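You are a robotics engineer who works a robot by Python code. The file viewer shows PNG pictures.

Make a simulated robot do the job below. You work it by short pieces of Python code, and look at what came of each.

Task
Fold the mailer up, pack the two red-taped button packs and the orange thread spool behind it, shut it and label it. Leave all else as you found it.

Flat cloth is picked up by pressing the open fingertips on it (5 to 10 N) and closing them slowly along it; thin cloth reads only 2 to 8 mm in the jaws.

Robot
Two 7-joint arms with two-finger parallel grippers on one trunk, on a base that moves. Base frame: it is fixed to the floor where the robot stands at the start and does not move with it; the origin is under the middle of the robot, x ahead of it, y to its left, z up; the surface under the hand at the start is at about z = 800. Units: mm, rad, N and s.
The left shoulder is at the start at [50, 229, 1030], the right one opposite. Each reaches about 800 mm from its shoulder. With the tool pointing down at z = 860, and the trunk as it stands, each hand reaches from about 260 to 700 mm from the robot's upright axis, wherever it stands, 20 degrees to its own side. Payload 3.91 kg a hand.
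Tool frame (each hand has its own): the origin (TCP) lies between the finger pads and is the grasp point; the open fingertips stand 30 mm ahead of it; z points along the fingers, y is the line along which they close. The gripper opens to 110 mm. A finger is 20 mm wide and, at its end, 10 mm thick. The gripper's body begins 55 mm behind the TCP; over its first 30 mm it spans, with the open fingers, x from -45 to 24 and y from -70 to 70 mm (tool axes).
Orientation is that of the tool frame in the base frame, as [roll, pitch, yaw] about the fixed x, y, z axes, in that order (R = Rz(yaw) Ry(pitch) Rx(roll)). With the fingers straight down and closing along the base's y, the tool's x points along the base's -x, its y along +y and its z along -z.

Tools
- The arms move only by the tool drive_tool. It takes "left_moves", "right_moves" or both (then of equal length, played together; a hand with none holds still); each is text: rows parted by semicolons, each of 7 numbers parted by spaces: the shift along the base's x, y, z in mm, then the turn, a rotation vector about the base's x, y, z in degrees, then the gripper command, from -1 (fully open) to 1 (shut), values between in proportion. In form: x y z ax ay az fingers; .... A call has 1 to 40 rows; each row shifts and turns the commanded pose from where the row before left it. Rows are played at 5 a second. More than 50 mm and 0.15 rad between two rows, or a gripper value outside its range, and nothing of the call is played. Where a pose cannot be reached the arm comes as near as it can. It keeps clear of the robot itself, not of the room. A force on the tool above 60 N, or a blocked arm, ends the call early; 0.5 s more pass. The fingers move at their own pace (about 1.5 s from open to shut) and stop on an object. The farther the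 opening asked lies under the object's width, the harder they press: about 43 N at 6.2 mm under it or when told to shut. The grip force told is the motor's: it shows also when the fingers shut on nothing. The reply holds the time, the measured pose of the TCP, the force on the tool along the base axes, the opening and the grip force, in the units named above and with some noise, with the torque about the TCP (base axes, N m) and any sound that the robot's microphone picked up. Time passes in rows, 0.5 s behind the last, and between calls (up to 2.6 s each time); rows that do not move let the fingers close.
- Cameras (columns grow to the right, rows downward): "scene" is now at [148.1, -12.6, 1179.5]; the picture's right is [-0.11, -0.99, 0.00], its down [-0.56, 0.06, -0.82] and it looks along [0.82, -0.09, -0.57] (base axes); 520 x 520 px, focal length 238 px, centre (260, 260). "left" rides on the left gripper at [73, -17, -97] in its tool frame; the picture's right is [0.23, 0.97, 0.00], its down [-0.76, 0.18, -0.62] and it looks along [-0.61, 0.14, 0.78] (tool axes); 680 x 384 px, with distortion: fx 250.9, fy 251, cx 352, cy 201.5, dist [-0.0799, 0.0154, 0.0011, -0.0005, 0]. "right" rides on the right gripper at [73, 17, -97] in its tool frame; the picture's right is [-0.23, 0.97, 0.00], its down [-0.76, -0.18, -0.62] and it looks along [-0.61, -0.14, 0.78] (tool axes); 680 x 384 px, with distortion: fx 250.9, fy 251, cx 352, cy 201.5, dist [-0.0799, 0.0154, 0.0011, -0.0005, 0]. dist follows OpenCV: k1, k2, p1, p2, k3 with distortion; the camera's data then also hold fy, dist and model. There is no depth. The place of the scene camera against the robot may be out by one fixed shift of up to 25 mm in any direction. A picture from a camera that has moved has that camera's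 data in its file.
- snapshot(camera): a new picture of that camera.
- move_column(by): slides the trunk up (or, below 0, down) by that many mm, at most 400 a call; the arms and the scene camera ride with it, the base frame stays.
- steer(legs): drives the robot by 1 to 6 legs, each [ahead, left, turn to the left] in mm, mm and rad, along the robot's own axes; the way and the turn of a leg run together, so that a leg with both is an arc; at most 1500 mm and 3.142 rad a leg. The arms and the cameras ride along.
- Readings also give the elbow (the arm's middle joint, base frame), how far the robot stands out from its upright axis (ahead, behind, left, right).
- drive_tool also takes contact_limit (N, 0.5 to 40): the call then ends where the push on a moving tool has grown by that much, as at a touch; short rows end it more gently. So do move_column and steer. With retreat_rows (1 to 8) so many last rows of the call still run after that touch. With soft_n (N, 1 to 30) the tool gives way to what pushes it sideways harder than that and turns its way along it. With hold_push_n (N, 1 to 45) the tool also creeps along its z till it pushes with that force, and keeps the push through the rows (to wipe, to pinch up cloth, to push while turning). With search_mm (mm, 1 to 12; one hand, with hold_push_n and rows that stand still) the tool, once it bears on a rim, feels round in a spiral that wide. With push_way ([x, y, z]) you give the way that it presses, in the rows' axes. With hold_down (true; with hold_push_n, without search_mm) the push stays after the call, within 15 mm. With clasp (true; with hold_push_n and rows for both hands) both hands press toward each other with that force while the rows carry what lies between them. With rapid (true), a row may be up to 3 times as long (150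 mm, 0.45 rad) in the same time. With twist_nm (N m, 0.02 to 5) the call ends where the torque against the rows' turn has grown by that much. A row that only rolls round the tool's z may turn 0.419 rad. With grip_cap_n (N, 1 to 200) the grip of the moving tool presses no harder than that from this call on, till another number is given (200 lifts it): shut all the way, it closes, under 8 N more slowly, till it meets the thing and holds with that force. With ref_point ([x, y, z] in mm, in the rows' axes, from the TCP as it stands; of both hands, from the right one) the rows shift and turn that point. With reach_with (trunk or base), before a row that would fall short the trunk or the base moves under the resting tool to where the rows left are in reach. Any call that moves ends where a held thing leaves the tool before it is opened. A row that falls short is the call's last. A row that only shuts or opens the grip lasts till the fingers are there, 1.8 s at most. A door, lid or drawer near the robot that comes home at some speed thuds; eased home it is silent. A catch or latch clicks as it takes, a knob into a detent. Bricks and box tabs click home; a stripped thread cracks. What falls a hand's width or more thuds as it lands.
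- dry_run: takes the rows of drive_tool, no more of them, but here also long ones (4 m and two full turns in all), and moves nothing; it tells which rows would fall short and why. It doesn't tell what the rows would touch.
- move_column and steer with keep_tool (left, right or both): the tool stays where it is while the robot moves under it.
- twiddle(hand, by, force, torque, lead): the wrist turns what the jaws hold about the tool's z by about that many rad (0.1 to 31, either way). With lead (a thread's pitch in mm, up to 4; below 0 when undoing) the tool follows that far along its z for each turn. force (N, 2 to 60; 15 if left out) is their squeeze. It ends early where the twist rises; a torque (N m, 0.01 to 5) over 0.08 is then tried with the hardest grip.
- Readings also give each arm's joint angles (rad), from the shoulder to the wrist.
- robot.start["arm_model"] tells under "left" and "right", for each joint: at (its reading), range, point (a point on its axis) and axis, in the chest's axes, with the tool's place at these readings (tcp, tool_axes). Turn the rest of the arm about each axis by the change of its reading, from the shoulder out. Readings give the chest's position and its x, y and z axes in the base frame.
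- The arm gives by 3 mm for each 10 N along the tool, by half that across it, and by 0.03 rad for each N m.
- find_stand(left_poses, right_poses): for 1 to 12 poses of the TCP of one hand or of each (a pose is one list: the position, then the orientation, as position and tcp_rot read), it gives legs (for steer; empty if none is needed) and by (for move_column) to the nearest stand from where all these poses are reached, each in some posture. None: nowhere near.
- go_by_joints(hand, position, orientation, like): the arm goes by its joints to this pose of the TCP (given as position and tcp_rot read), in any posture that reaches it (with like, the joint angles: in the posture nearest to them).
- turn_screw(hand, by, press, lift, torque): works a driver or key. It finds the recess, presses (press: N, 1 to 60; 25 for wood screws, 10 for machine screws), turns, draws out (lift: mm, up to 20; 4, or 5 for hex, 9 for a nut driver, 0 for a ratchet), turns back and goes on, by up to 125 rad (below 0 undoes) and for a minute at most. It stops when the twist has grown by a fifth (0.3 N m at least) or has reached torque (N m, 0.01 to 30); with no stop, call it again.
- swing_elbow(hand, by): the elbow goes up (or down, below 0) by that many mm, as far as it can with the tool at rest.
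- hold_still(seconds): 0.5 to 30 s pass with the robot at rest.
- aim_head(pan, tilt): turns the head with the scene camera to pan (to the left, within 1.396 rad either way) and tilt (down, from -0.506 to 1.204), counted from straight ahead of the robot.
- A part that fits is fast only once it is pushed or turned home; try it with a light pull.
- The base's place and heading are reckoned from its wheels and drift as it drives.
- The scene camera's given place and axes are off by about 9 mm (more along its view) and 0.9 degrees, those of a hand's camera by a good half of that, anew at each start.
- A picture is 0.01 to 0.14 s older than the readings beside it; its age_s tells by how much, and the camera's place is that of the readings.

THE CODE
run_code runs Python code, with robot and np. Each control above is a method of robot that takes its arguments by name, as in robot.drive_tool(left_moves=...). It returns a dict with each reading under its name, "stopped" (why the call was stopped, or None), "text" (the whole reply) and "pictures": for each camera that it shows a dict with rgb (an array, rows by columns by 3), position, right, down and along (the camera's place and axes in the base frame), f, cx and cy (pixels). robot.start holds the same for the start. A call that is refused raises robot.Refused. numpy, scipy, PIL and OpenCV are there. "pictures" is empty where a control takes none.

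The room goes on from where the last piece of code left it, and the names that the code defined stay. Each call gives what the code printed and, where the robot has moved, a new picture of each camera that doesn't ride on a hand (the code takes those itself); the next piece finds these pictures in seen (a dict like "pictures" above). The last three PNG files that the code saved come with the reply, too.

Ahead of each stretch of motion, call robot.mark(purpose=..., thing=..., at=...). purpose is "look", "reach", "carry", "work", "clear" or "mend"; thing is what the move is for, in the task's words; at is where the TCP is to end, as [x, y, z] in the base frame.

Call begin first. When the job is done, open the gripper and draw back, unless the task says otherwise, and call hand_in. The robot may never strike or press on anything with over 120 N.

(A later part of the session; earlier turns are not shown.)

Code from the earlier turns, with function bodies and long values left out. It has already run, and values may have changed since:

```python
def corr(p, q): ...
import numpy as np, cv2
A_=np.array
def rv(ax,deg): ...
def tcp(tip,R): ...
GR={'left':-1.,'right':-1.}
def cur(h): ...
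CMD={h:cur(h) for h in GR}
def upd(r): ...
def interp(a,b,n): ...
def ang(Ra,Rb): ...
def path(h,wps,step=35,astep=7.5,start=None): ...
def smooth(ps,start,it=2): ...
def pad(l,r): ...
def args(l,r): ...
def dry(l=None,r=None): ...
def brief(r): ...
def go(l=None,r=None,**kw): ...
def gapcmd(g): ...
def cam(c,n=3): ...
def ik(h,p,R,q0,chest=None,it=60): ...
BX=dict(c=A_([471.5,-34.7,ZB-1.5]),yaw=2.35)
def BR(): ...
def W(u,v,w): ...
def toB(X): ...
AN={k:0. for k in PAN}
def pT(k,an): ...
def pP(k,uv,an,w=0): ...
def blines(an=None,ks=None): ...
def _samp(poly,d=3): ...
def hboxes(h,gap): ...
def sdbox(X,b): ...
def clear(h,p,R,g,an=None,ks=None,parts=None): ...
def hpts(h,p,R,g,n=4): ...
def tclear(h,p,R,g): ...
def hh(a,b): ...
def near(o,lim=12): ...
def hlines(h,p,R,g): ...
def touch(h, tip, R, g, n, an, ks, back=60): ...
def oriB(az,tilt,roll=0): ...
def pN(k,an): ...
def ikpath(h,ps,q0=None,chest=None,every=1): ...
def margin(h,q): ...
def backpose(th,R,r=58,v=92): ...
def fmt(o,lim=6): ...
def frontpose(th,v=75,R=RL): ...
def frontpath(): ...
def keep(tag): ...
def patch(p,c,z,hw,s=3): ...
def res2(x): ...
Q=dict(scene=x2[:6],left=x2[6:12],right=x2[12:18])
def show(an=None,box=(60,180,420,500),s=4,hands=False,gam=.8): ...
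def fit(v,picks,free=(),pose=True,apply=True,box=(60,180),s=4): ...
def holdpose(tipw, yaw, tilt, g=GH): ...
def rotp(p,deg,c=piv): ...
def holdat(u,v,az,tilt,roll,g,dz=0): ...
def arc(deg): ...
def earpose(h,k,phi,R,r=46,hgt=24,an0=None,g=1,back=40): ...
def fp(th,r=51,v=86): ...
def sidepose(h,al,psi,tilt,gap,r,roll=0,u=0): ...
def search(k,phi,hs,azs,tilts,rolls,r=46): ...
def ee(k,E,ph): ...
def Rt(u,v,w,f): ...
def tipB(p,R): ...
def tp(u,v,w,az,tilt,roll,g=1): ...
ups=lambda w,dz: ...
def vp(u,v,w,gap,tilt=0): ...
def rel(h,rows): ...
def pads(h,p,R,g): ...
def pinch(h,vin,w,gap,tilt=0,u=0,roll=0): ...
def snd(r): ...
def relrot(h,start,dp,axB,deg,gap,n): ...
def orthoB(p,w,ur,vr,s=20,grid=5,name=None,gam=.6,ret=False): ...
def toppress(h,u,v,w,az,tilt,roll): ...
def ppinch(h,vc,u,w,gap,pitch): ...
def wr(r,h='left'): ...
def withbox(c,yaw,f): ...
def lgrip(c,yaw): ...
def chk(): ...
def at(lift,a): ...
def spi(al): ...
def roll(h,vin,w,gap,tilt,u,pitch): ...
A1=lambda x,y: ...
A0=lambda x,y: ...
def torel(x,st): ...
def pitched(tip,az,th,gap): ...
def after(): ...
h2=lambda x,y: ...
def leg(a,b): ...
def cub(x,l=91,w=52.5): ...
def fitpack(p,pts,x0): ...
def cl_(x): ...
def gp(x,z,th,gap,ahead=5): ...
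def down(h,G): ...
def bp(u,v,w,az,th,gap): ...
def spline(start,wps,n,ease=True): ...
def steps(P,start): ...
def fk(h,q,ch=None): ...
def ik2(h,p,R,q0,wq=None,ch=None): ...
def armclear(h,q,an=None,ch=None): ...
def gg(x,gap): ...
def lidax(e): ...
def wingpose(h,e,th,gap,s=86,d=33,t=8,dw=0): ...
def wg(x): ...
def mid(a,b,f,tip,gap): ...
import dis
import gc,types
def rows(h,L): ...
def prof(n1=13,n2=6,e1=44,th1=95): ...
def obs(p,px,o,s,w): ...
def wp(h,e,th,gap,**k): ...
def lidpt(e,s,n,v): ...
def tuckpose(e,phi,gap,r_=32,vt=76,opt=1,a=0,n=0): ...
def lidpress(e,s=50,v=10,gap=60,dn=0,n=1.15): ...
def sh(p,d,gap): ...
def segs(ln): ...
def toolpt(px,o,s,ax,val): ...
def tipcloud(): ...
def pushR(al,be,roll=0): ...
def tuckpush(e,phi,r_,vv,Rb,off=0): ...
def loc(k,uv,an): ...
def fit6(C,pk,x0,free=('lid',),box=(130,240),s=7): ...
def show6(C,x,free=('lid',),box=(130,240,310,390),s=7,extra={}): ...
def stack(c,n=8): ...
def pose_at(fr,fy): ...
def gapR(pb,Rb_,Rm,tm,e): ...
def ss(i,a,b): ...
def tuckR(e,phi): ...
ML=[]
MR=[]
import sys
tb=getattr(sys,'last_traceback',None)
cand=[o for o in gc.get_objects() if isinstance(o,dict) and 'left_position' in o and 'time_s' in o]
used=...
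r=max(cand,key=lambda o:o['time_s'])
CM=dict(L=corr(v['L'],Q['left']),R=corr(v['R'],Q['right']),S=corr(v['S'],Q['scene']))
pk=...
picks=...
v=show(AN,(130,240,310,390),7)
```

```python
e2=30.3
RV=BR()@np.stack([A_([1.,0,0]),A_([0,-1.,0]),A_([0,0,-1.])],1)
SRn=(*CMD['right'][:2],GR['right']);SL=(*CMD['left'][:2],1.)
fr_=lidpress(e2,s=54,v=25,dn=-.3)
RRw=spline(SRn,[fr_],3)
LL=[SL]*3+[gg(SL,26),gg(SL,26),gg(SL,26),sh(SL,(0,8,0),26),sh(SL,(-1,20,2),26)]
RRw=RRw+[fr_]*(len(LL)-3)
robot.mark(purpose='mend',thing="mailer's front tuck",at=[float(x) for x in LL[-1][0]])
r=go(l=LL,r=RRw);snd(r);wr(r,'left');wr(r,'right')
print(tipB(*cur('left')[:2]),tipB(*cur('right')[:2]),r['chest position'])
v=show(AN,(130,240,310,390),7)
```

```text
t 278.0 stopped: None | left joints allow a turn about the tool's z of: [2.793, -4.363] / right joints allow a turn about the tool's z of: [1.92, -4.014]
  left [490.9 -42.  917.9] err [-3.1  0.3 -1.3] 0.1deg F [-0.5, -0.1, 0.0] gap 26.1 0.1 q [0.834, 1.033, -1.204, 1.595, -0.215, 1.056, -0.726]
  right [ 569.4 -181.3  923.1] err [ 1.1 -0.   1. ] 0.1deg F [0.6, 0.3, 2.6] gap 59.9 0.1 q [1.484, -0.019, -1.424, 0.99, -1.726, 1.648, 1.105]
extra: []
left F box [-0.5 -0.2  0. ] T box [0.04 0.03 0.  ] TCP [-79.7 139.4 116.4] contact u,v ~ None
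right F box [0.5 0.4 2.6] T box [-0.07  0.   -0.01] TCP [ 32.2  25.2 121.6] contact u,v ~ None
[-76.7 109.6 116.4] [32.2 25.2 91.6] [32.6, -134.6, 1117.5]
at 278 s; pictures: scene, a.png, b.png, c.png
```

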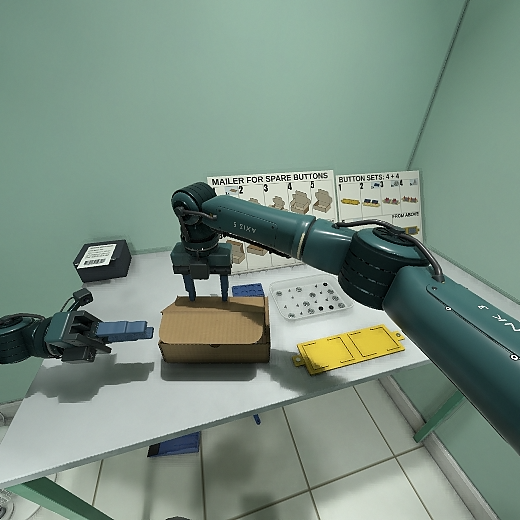

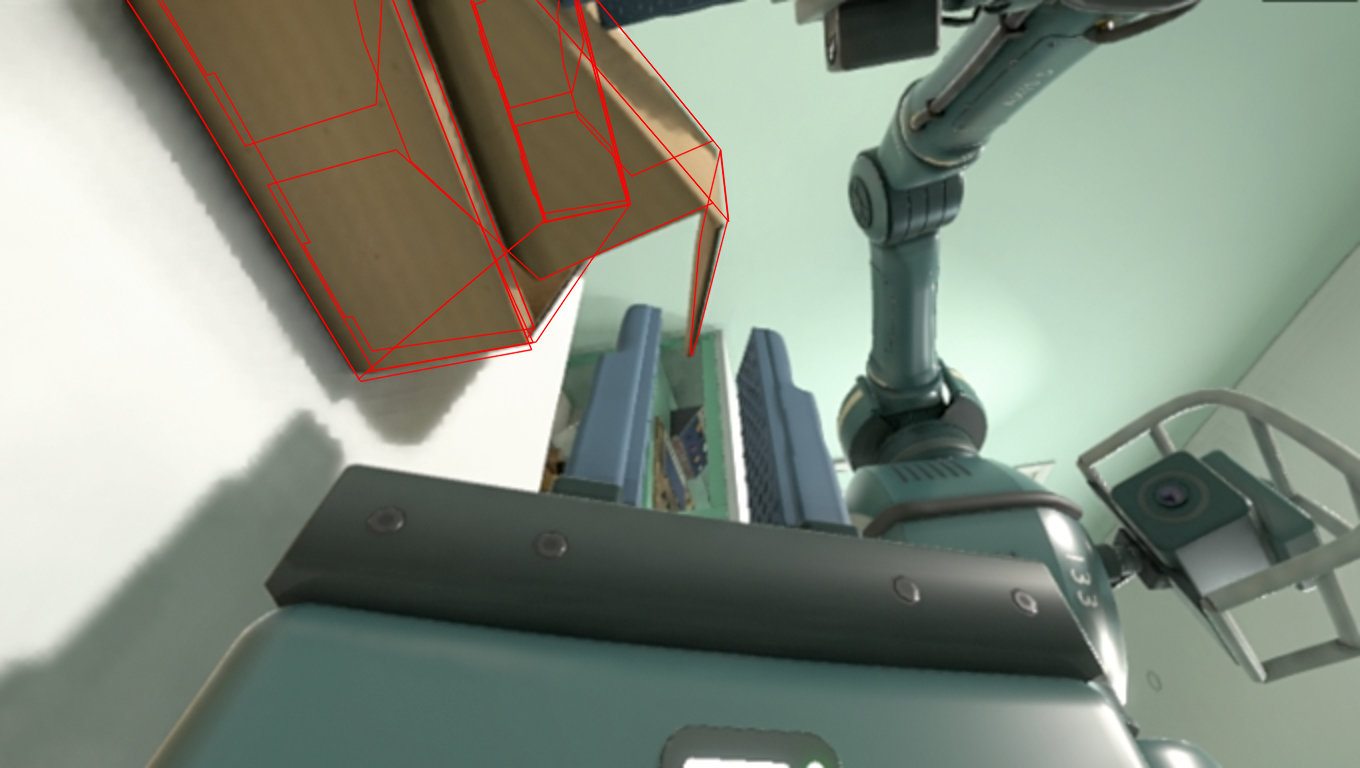

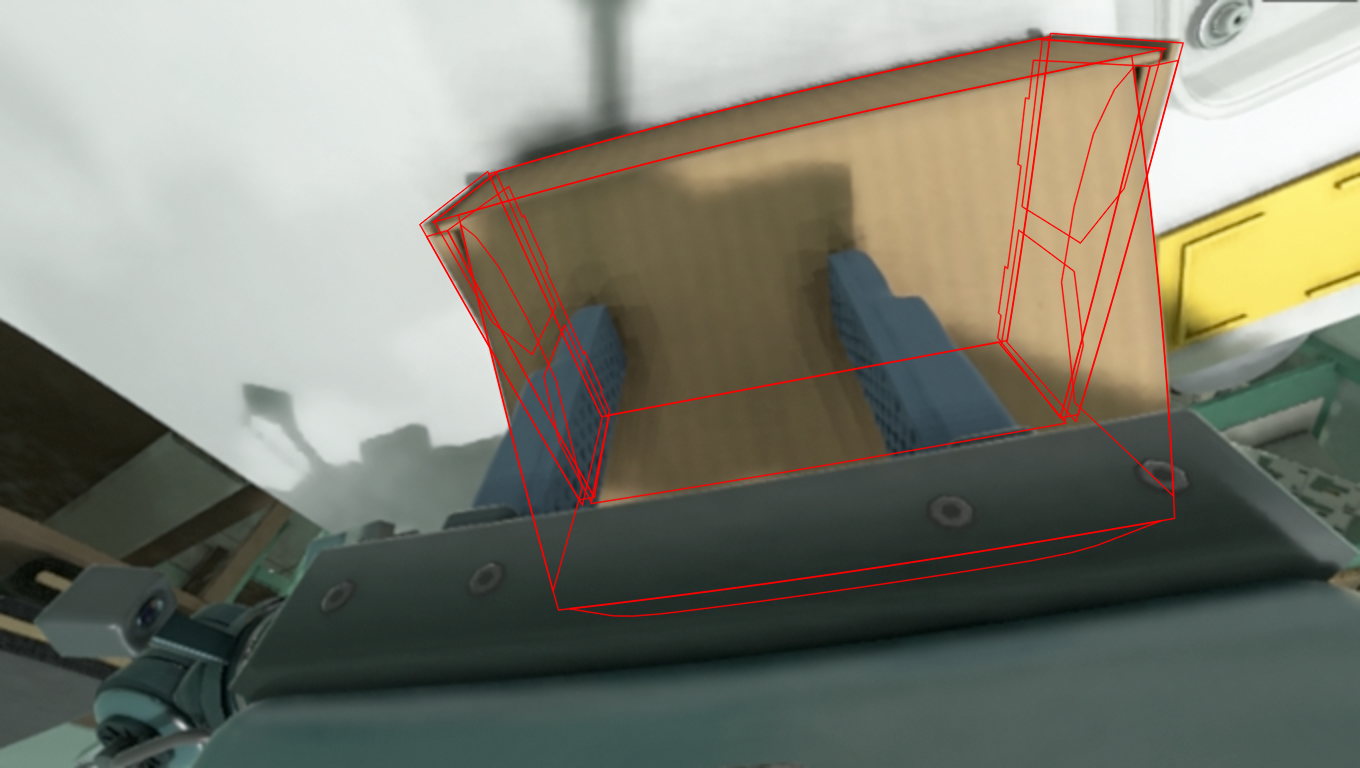

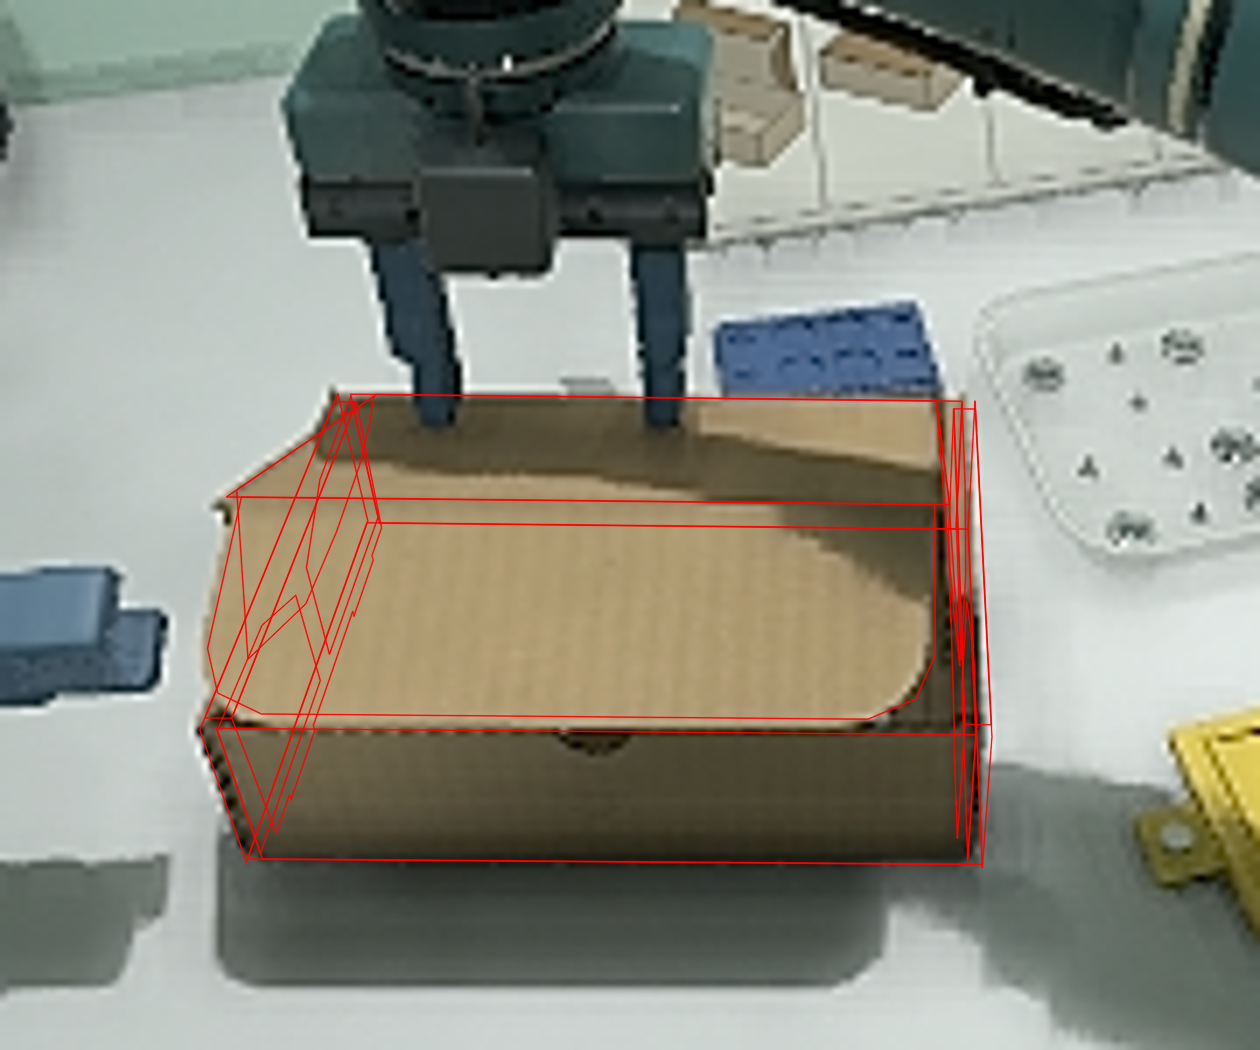

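```python
AN['tuck']=54;e2=30.0;AN['lid']=60
Rb=pushR(24,3,0);VV=42
SL=(*CMD['left'][:2],GR['left'])
fin=tuckpush(e2,54,38,VV,Rb,off=3)
wl=[mid(SL,fin,.25,(-81,111,133),0),mid(SL,fin,.5,(-87,97,143),0),mid(SL,fin,.8,(-92,68,140),0),fin]
PL=spline(SL,wl,11,ease=False)
PH=[(e2-1.0*max(0,(f-75)/35),f) for f in (56,62,69,76,83,90,96,102,107,110)]
UL=[tuckpush(e,f,38-2*(f-55)/56,VV,Rb) for e,f in PH]
UR=[lidpress(e2,s=54,v=25,dn=-.3)]*len(PL)+[sh(lidpress(e2,s=54,v=25,dn=-.3),(0,0,-1.5*np.clip((f-62)/30,0,1)),60) for e,f in PH]
print(steps(PL+UL,SL),tipB(*CMD['right'][:2]),tipB(*UR[-1][:2]))
q=r['left_joint angles']
for p,an,gp in [(p,AN,[26,26,16,6][i] if i<4 else 0) for i,p in enumerate(PL)]+[(p,{**AN,'lid':90-e,'tuck':f},0) for p,(e,f) in zip(UL,PH)]:
    q,er=ik2('left',p[0],p[1],q)
    print(tipB(*p[:2]),fmt(clear('left',p[0],p[1],gapcmd(gp),an),12),round(er,1),q.round(2),hh(p,UR[0]),tclear('left',*p))
print(dry(l=PL+UL,r=UR))
```

```text
(np.float64(14.7), np.float64(6.9)) [31.1 25.  90.6] [31.  25.  88.8]
[-76.6 111.6 124.6] {} 0.0 [ 0.84  1.07 -1.2   1.64 -0.22  1.   -0.82] 73.3 50.0
[-79.6 111.4 130.6] {} 0.0 [ 0.85  1.1  -1.2   1.7  -0.22  0.95 -0.92] 73.3 57.4
[-82.5 109.6 135.8] {} 0.0 [ 0.85  1.14 -1.2   1.76 -0.22  0.89 -1.02] 71.5 64.8
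[-85.  103.8 140.9] {} 0.0 [ 0.85  1.16 -1.2   1.82 -0.22  0.82 -1.13] 68.4 72.8
[-87.1  96.7 143. ] {} 0.0 [ 0.84  1.17 -1.2   1.87 -0.22  0.74 -1.24] 67.4 78.4
[-89.2  89.  142.5] {} 0.0 [ 0.82  1.18 -1.2   1.92 -0.22  0.67 -1.36] 68.5 81.9
[-91.   79.9 141.6] {} 0.0 [ 0.81  1.18 -1.2   1.96 -0.21  0.6  -1.48] 70.4 85.4
[-92.   70.2 140.3] {} 0.0 [ 0.79  1.17 -1.2   2.   -0.2   0.53 -1.6 ] 71.9 88.2
[-91.8  59.8 137.7] {} 0.0 [ 0.77  1.16 -1.2   2.03 -0.19  0.46 -1.72] 73.0 88.5
[-90.8  48.3 132.2] {'tuck': (7.4, 'tip-')} 0.0 [ 0.75  1.13 -1.2   2.04 -0.18  0.4  -1.84] 74.8 85.7
[-89.   35.9 125.1] {'tuck': (0.7, 'tip-')} 0.0 [ 0.72  1.09 -1.2   2.04 -0.16  0.35 -1.96] 73.9 81.1
[-87.2  35.9 121.2] {'tuck': (-1.7, 'tip-')} 0.0 [ 0.72  1.08 -1.2   2.03 -0.16  0.36 -1.97] 73.9 77.2
[-85.2  35.9 117.8] {'tuck': (-1.8, 'tip-')} 0.0 [ 0.71  1.07 -1.2   2.02 -0.16  0.36 -1.98] 73.9 73.7
[-82.4  35.9 114.1] {'tuck': (-1.6, 'tip-')} 0.0 [ 0.71  1.06 -1.2   2.   -0.16  0.37 -1.98] 73.8 70.1
[-79.3  35.9 110.7] {'tuck': (-1.3, 'tip-')} 0.0 [ 0.71  1.05 -1.2   1.98 -0.16  0.38 -1.98] 73.5 66.7
[-75.9  35.9 107.4] {'tuck': (-1.2, 'tip-')} 0.0 [ 0.71  1.04 -1.2   1.96 -0.17  0.39 -1.98] 73.4 63.4
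[-72.2  35.9 104.5] {'tuck': (-0.9, 'tip-')} 0.0 [ 0.71  1.02 -1.2   1.94 -0.17  0.39 -1.98] 73.2 60.5
[-68.8  35.9 102.5] {'tuck': (-0.8, 'tip-')} 0.0 [ 0.71  1.01 -1.2   1.93 -0.18  0.4  -1.98] 72.9 58.5
[-65.3  35.2 100.9] {'tuck': (-1.3, 'tip-')} 0.0 [ 0.72  1.   -1.21  1.91 -0.18  0.4  -1.97] 72.1 56.9
[-62.3  35.2  99.8] {'tuck': (-1.4, 'tip-')} 0.0 [ 0.72  0.99 -1.21  1.9  -0.19  0.41 -1.97] 71.7 55.8
[-60.5  35.2  99.4] {'tuck': (-1.4, 'tip-')} 0.0 [ 0.72  0.99 -1.21  1.89 -0.19  0.41 -1.97] 71.5 55.4
every row is in reach
every row is in reach
at 278 s; pictures: scene
```

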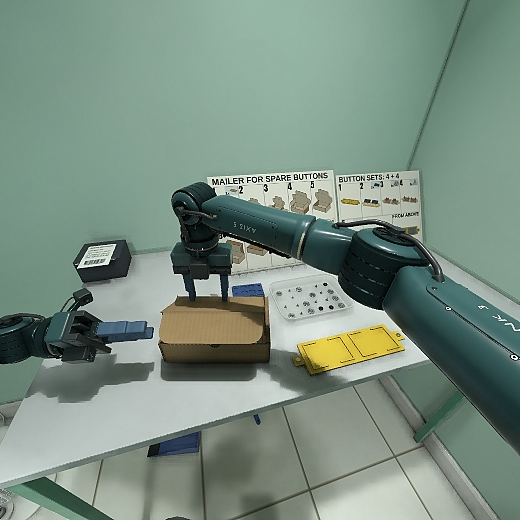

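```python
robot.mark(purpose='reach',thing="mailer's front tuck",at=[float(x) for x in PL[-1][0]])
r=go(l=PL);snd(r);wr(r,'left');wr(r,'right')
print(tipB(*cur('left')[:2]),tipB(*cur('right')[:2]),r['chest position'])
v=show(AN,(130,240,310,390),7)
```

```text
t 280.6 stopped: None | left joints allow a turn about the tool's z of: [1.92, -5.934]
  left [ 448.1 -111.2  926.2] err [-2.4 -1.2 -2. ] 0.5deg F [-0.3, -0.4, 0.7] gap 0.0 33.5 q [0.527, 1.038, -0.963, 2.051, -0.511, 0.379, -1.651]
  right [ 569.3 -181.3  923.1] err [ 1. -0.  1.] 0.1deg F [2.0, 0.2, 2.7] gap 59.9 0.0 q [1.484, -0.019, -1.424, 0.99, -1.724, 1.648, 1.105]
extra: []
left F box [-0.2 -0.5  0.7] T box [-0.03 -0.06  0.  ] TCP [-103.1   61.5  124.7] contact u,v ~ None
right F box [1.9 0.7 2.7] T box [-0.03  0.01  0.  ] TCP [ 32.1  25.2 121.6] contact u,v ~ None
[-90.9  34.2 123. ] [32.1 25.2 91.6] [32.6, -134.6, 1117.5]
at 281 s; pictures: scene, a.png, b.png, c.png
```

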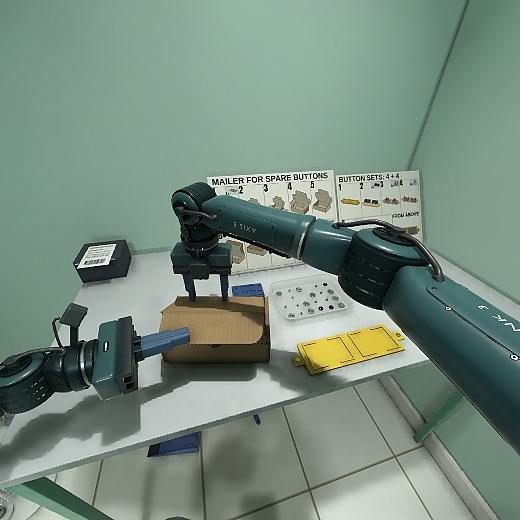

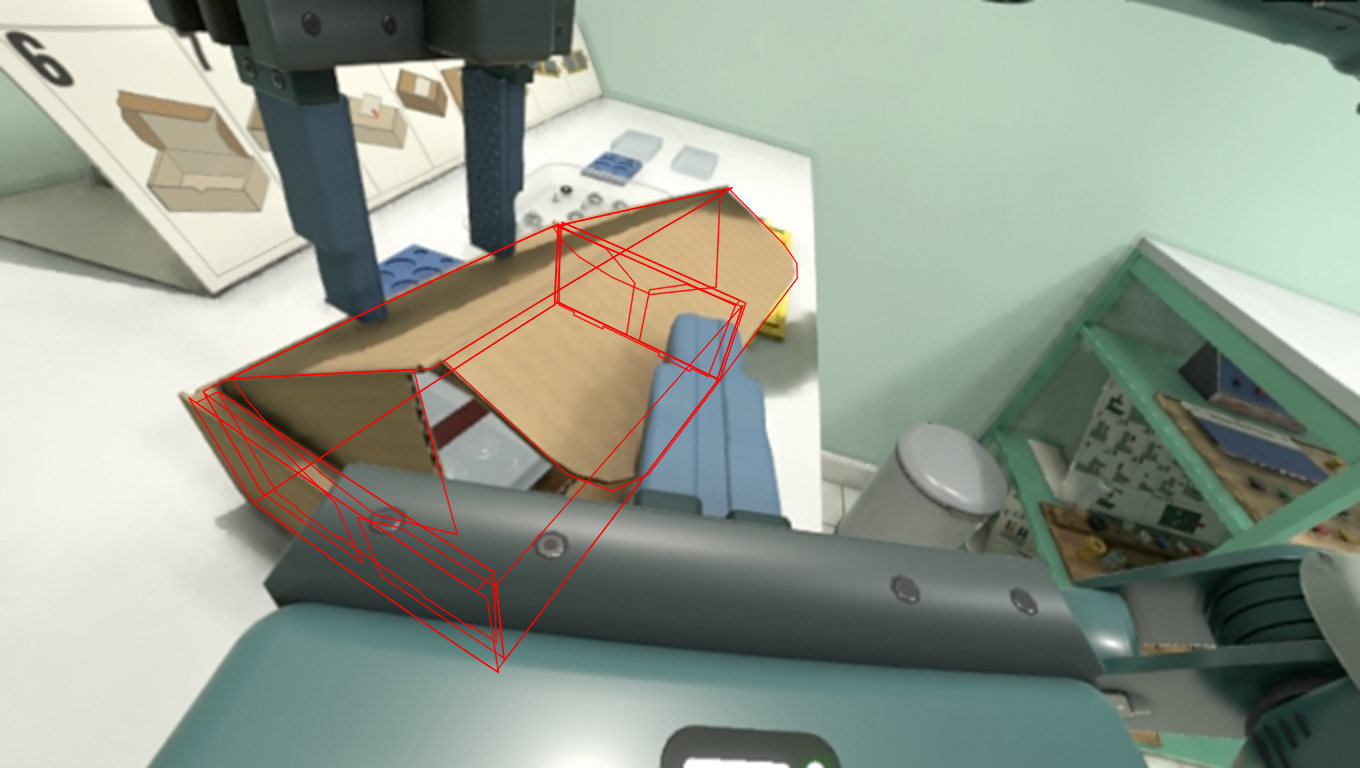

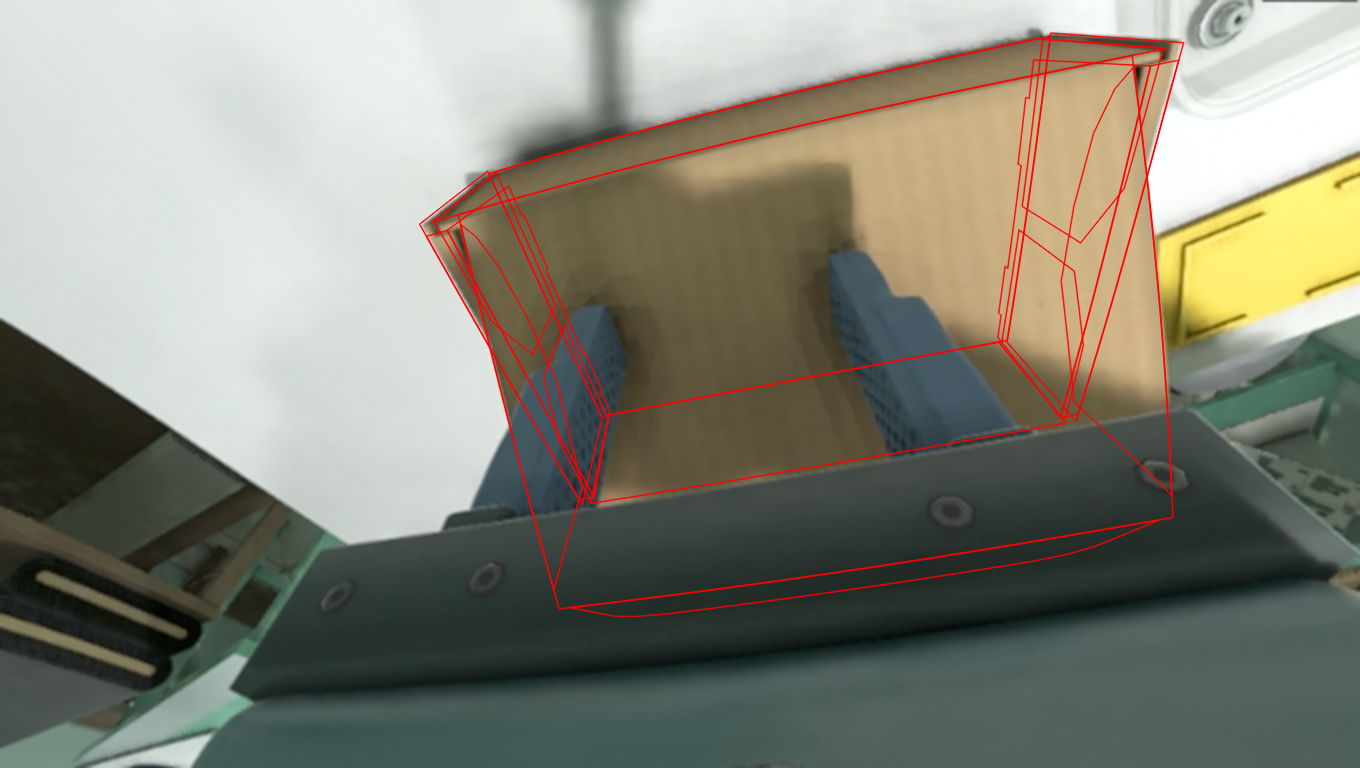

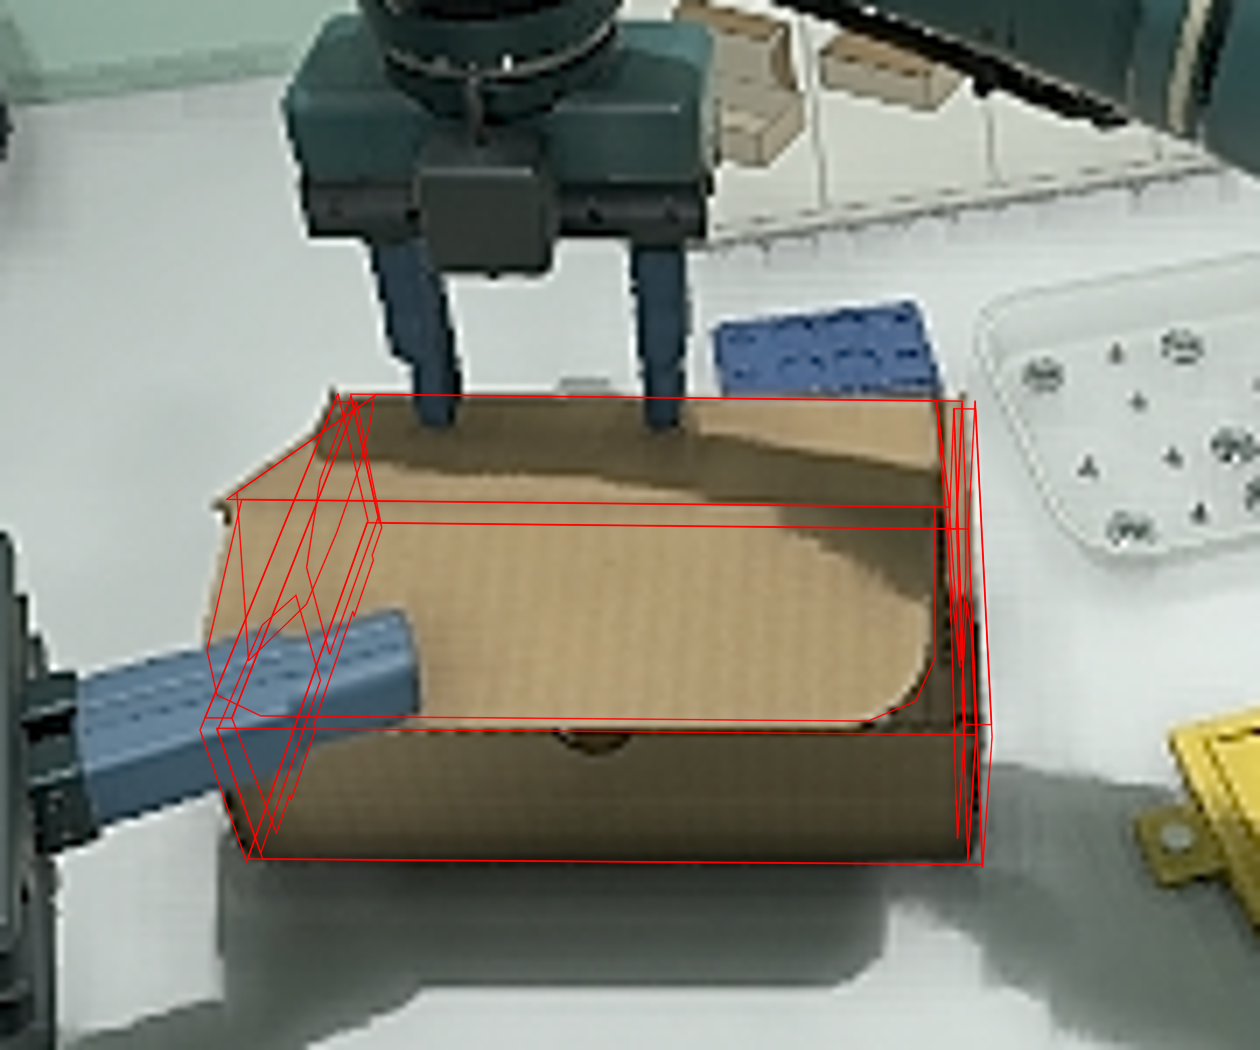

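```python
UL2=[sh(p,(2.5*(i+1)/len(UL),0,1.5),0) for i,p in enumerate(UL)]
UR2=UR[len(PL):]
robot.mark(purpose='work',thing="mailer's front tuck",at=[float(x) for x in UL2[-1][0]])
r=go(l=UL2,r=UR2);snd(r);wr(r,'left');wr(r,'right')
print(tipB(*cur('left')[:2]),tipB(*cur('right')[:2]),r['chest position'])
AN.update(lid=61.5,tuck=108)
v=show(AN,(130,240,310,390),7)
```

```text
t 282.7 stopped: None | left joints allow a turn about the tool's z of: [1.745, -5.934] / right joints allow a turn about the tool's z of: [1.92, -4.014]
  left [ 476.2 -119.2  902.3] err [-4.  -0.5 -1.6] 0.7deg F [-4.0, 1.5, 0.9] gap 0.0 33.2 q [0.55, 0.939, -0.974, 1.894, -0.529, 0.457, -1.672]
  right [ 569.2 -181.4  922.6] err [ 1.  -0.2  2.3] 0.2deg F [2.3, -2.8, 3.3] gap 59.9 0.1 q [1.484, -0.019, -1.426, 0.991, -1.728, 1.646, 1.107]
extra: []
left F box [-4.3  0.4  0.9] T box [-0.01  0.07 -0.08] TCP [-73.9  61.1 100.8] contact u,v ~ None
right F box [ 2.9 -2.1  3.3] T box [-0.02 -0.09  0.03] TCP [ 32.   25.1 121.1] contact u,v ~ None
[-61.9  33.6  99. ] [32.1 25.1 91.1] [32.3, -134.6, 1117.5]
at 283 s; pictures: scene, a.png, b.png, c.png
```

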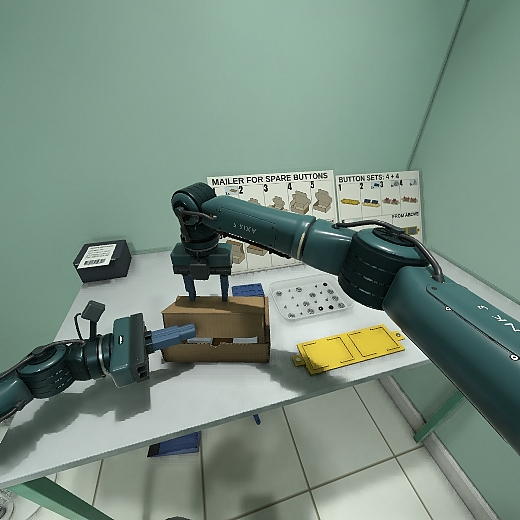

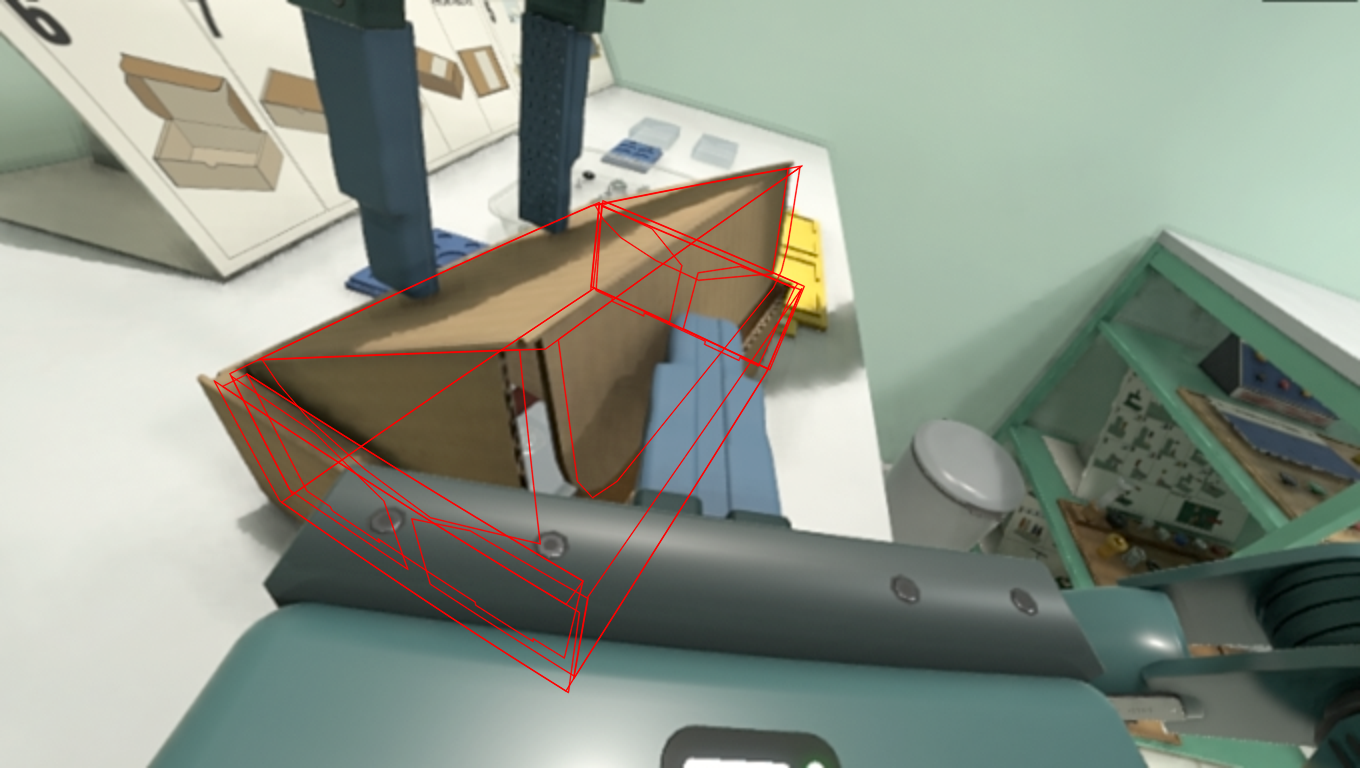

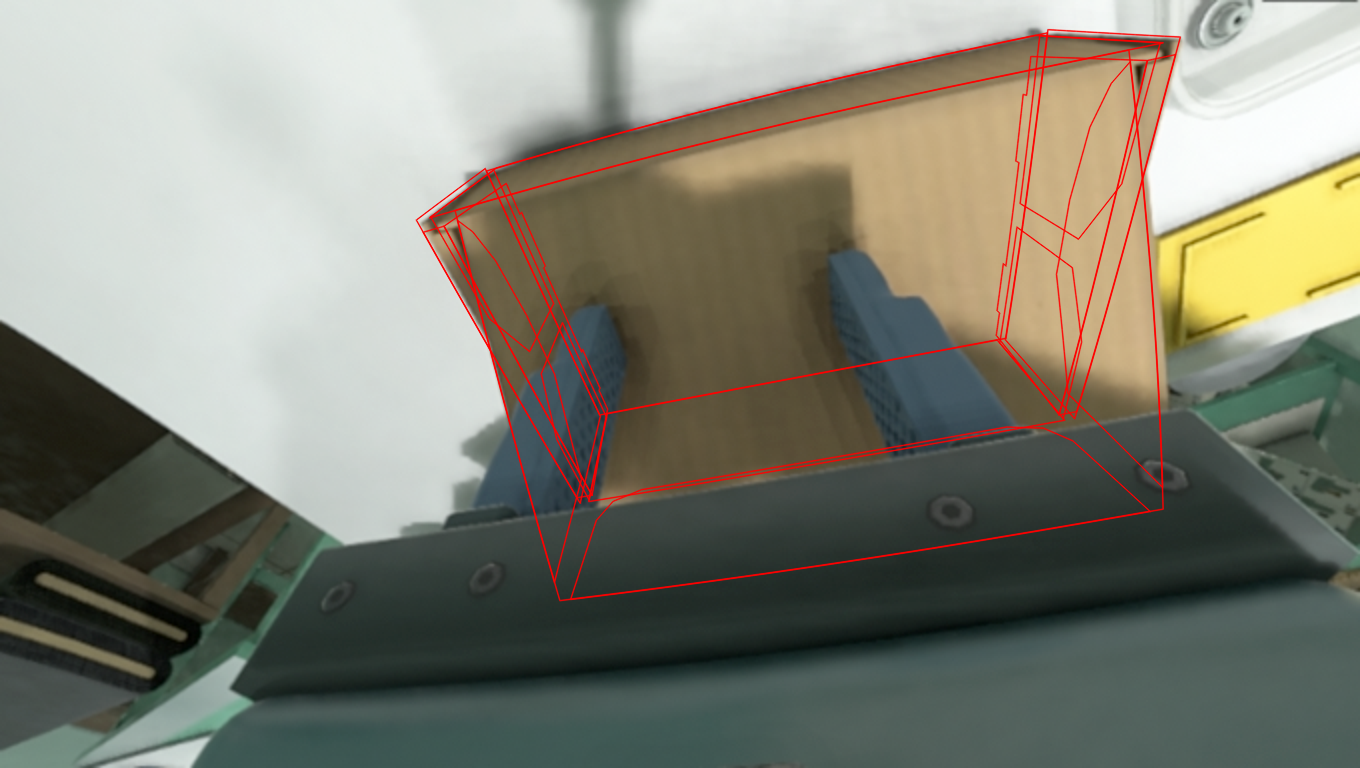

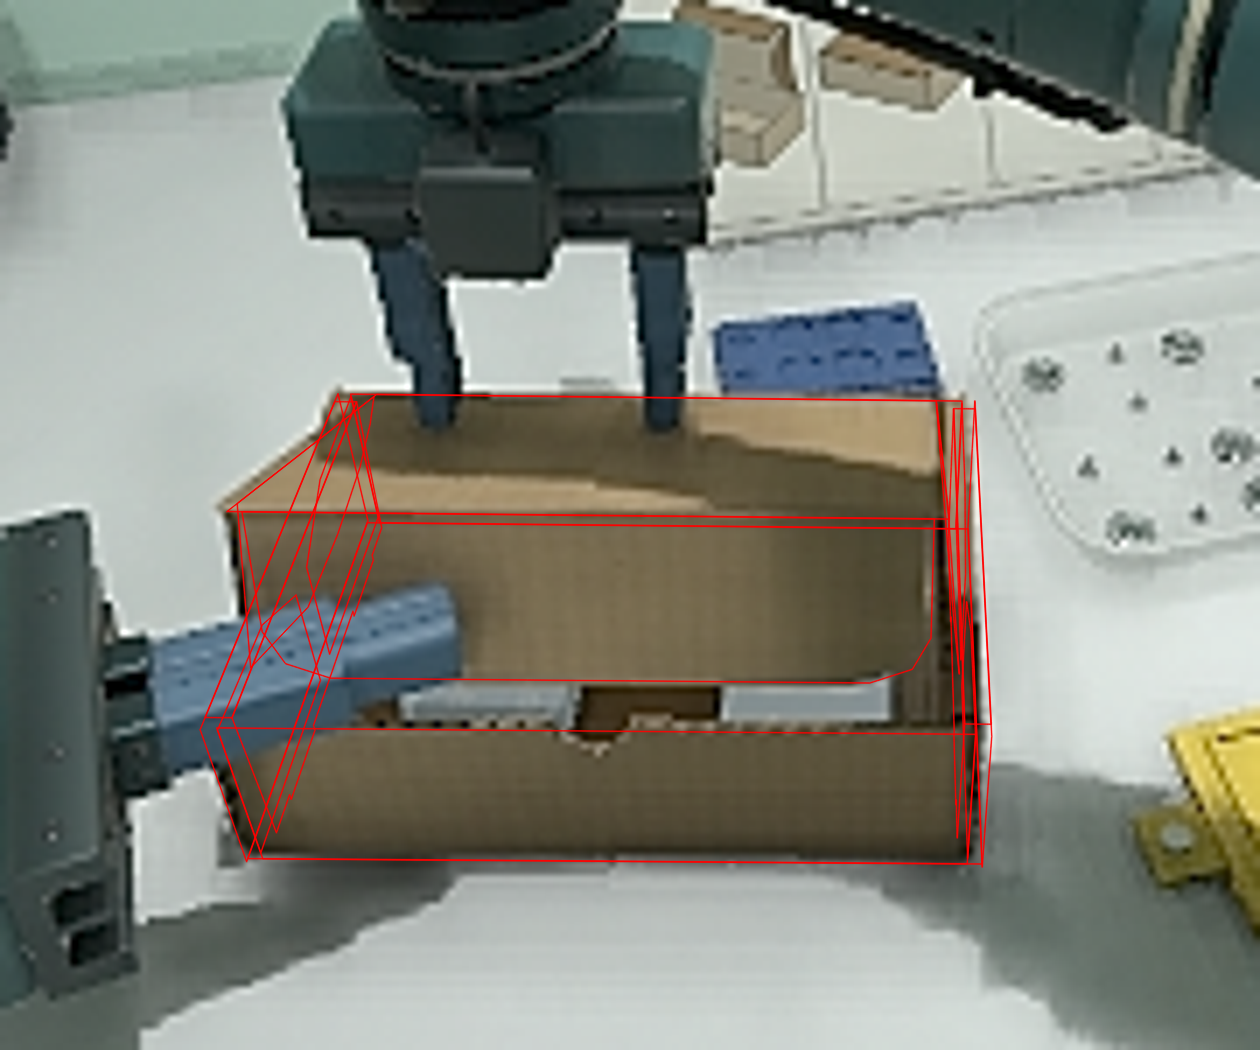

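```python
DH=[(28,109.5,36),(26.5,108.5,36),(24.5,107,36),(22.5,105.5,35.5),(20.5,104,34.5),(19,103,33)]
DL=[sh(tuckpush(e,f,rr,VV,Rb),(2.5,0,1.5),0) for e,f,rr in DH]
DR=[lidpress(e,s=54,v=25,dn=-2.2 if i==0 else -3) for i,(e,f,rr) in enumerate(DH)]
print([tipB(*p[:2]).tolist() for p in DL],[tipB(*p[:2]).tolist() for p in DR])
robot.mark(purpose='work',thing="mailer lid",at=[float(x) for x in DR[-1][0]])
r=go(l=DL,r=DR);snd(r);wr(r,'left');wr(r,'right')
print(tipB(*cur('left')[:2]),tipB(*cur('right')[:2]),r['chest position'])
AN.update(lid=71,tuck=103)
v=show(AN,(130,240,310,390),7)
```

```text
[[-58.7, 35.2, 98.9], [-60.0, 35.2, 95.8], [-61.6, 35.2, 91.7], [-63.0, 35.2, 87.9], [-64.3, 35.2, 84.7], [-65.0, 35.2, 82.9]] [[29.1, 25.0, 87.0], [28.1, 25.0, 85.0], [27.4, 25.0, 83.3], [26.7, 25.0, 81.6], [26.1, 25.0, 79.8], [25.6, 25.0, 78.4]]
t 284.2 stopped: None | left joints allow a turn about the tool's z of: [1.745, -5.934] / right joints allow a turn about the tool's z of: [1.92, -4.014]
  left [ 471.7 -118.1  883.1] err [-1.8 -1.2 -2.9] 0.9deg F [-2.4, 1.2, -2.1] gap 0.0 33.1 q [0.494, 0.923, -0.956, 1.873, -0.529, 0.469, -1.721]
  right [ 564.7 -181.1  913.8] err [ 1.7 -1.3  3.9] 0.4deg F [4.3, -0.4, 9.8] gap 59.9 0.1 q [1.468, -0.007, -1.433, 1.021, -1.735, 1.634, 1.126]
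extra: []
left F box [-2.6  0.5 -2.1] T box [ 0.05  0.07 -0.05] TCP [-78.6  61.   81.6] contact u,v ~ None
right F box [4.3 0.7 9.8] T box [-0.05 -0.02  0.  ] TCP [ 27.6  24.2 112.3] contact u,v ~ [29.9 19.6]
[-66.5  33.6  79.7] [27.7 24.2 82.3] [32.2, -134.5, 1117.5]
at 284 s; pictures: scene, a.png, b.png, c.png
```

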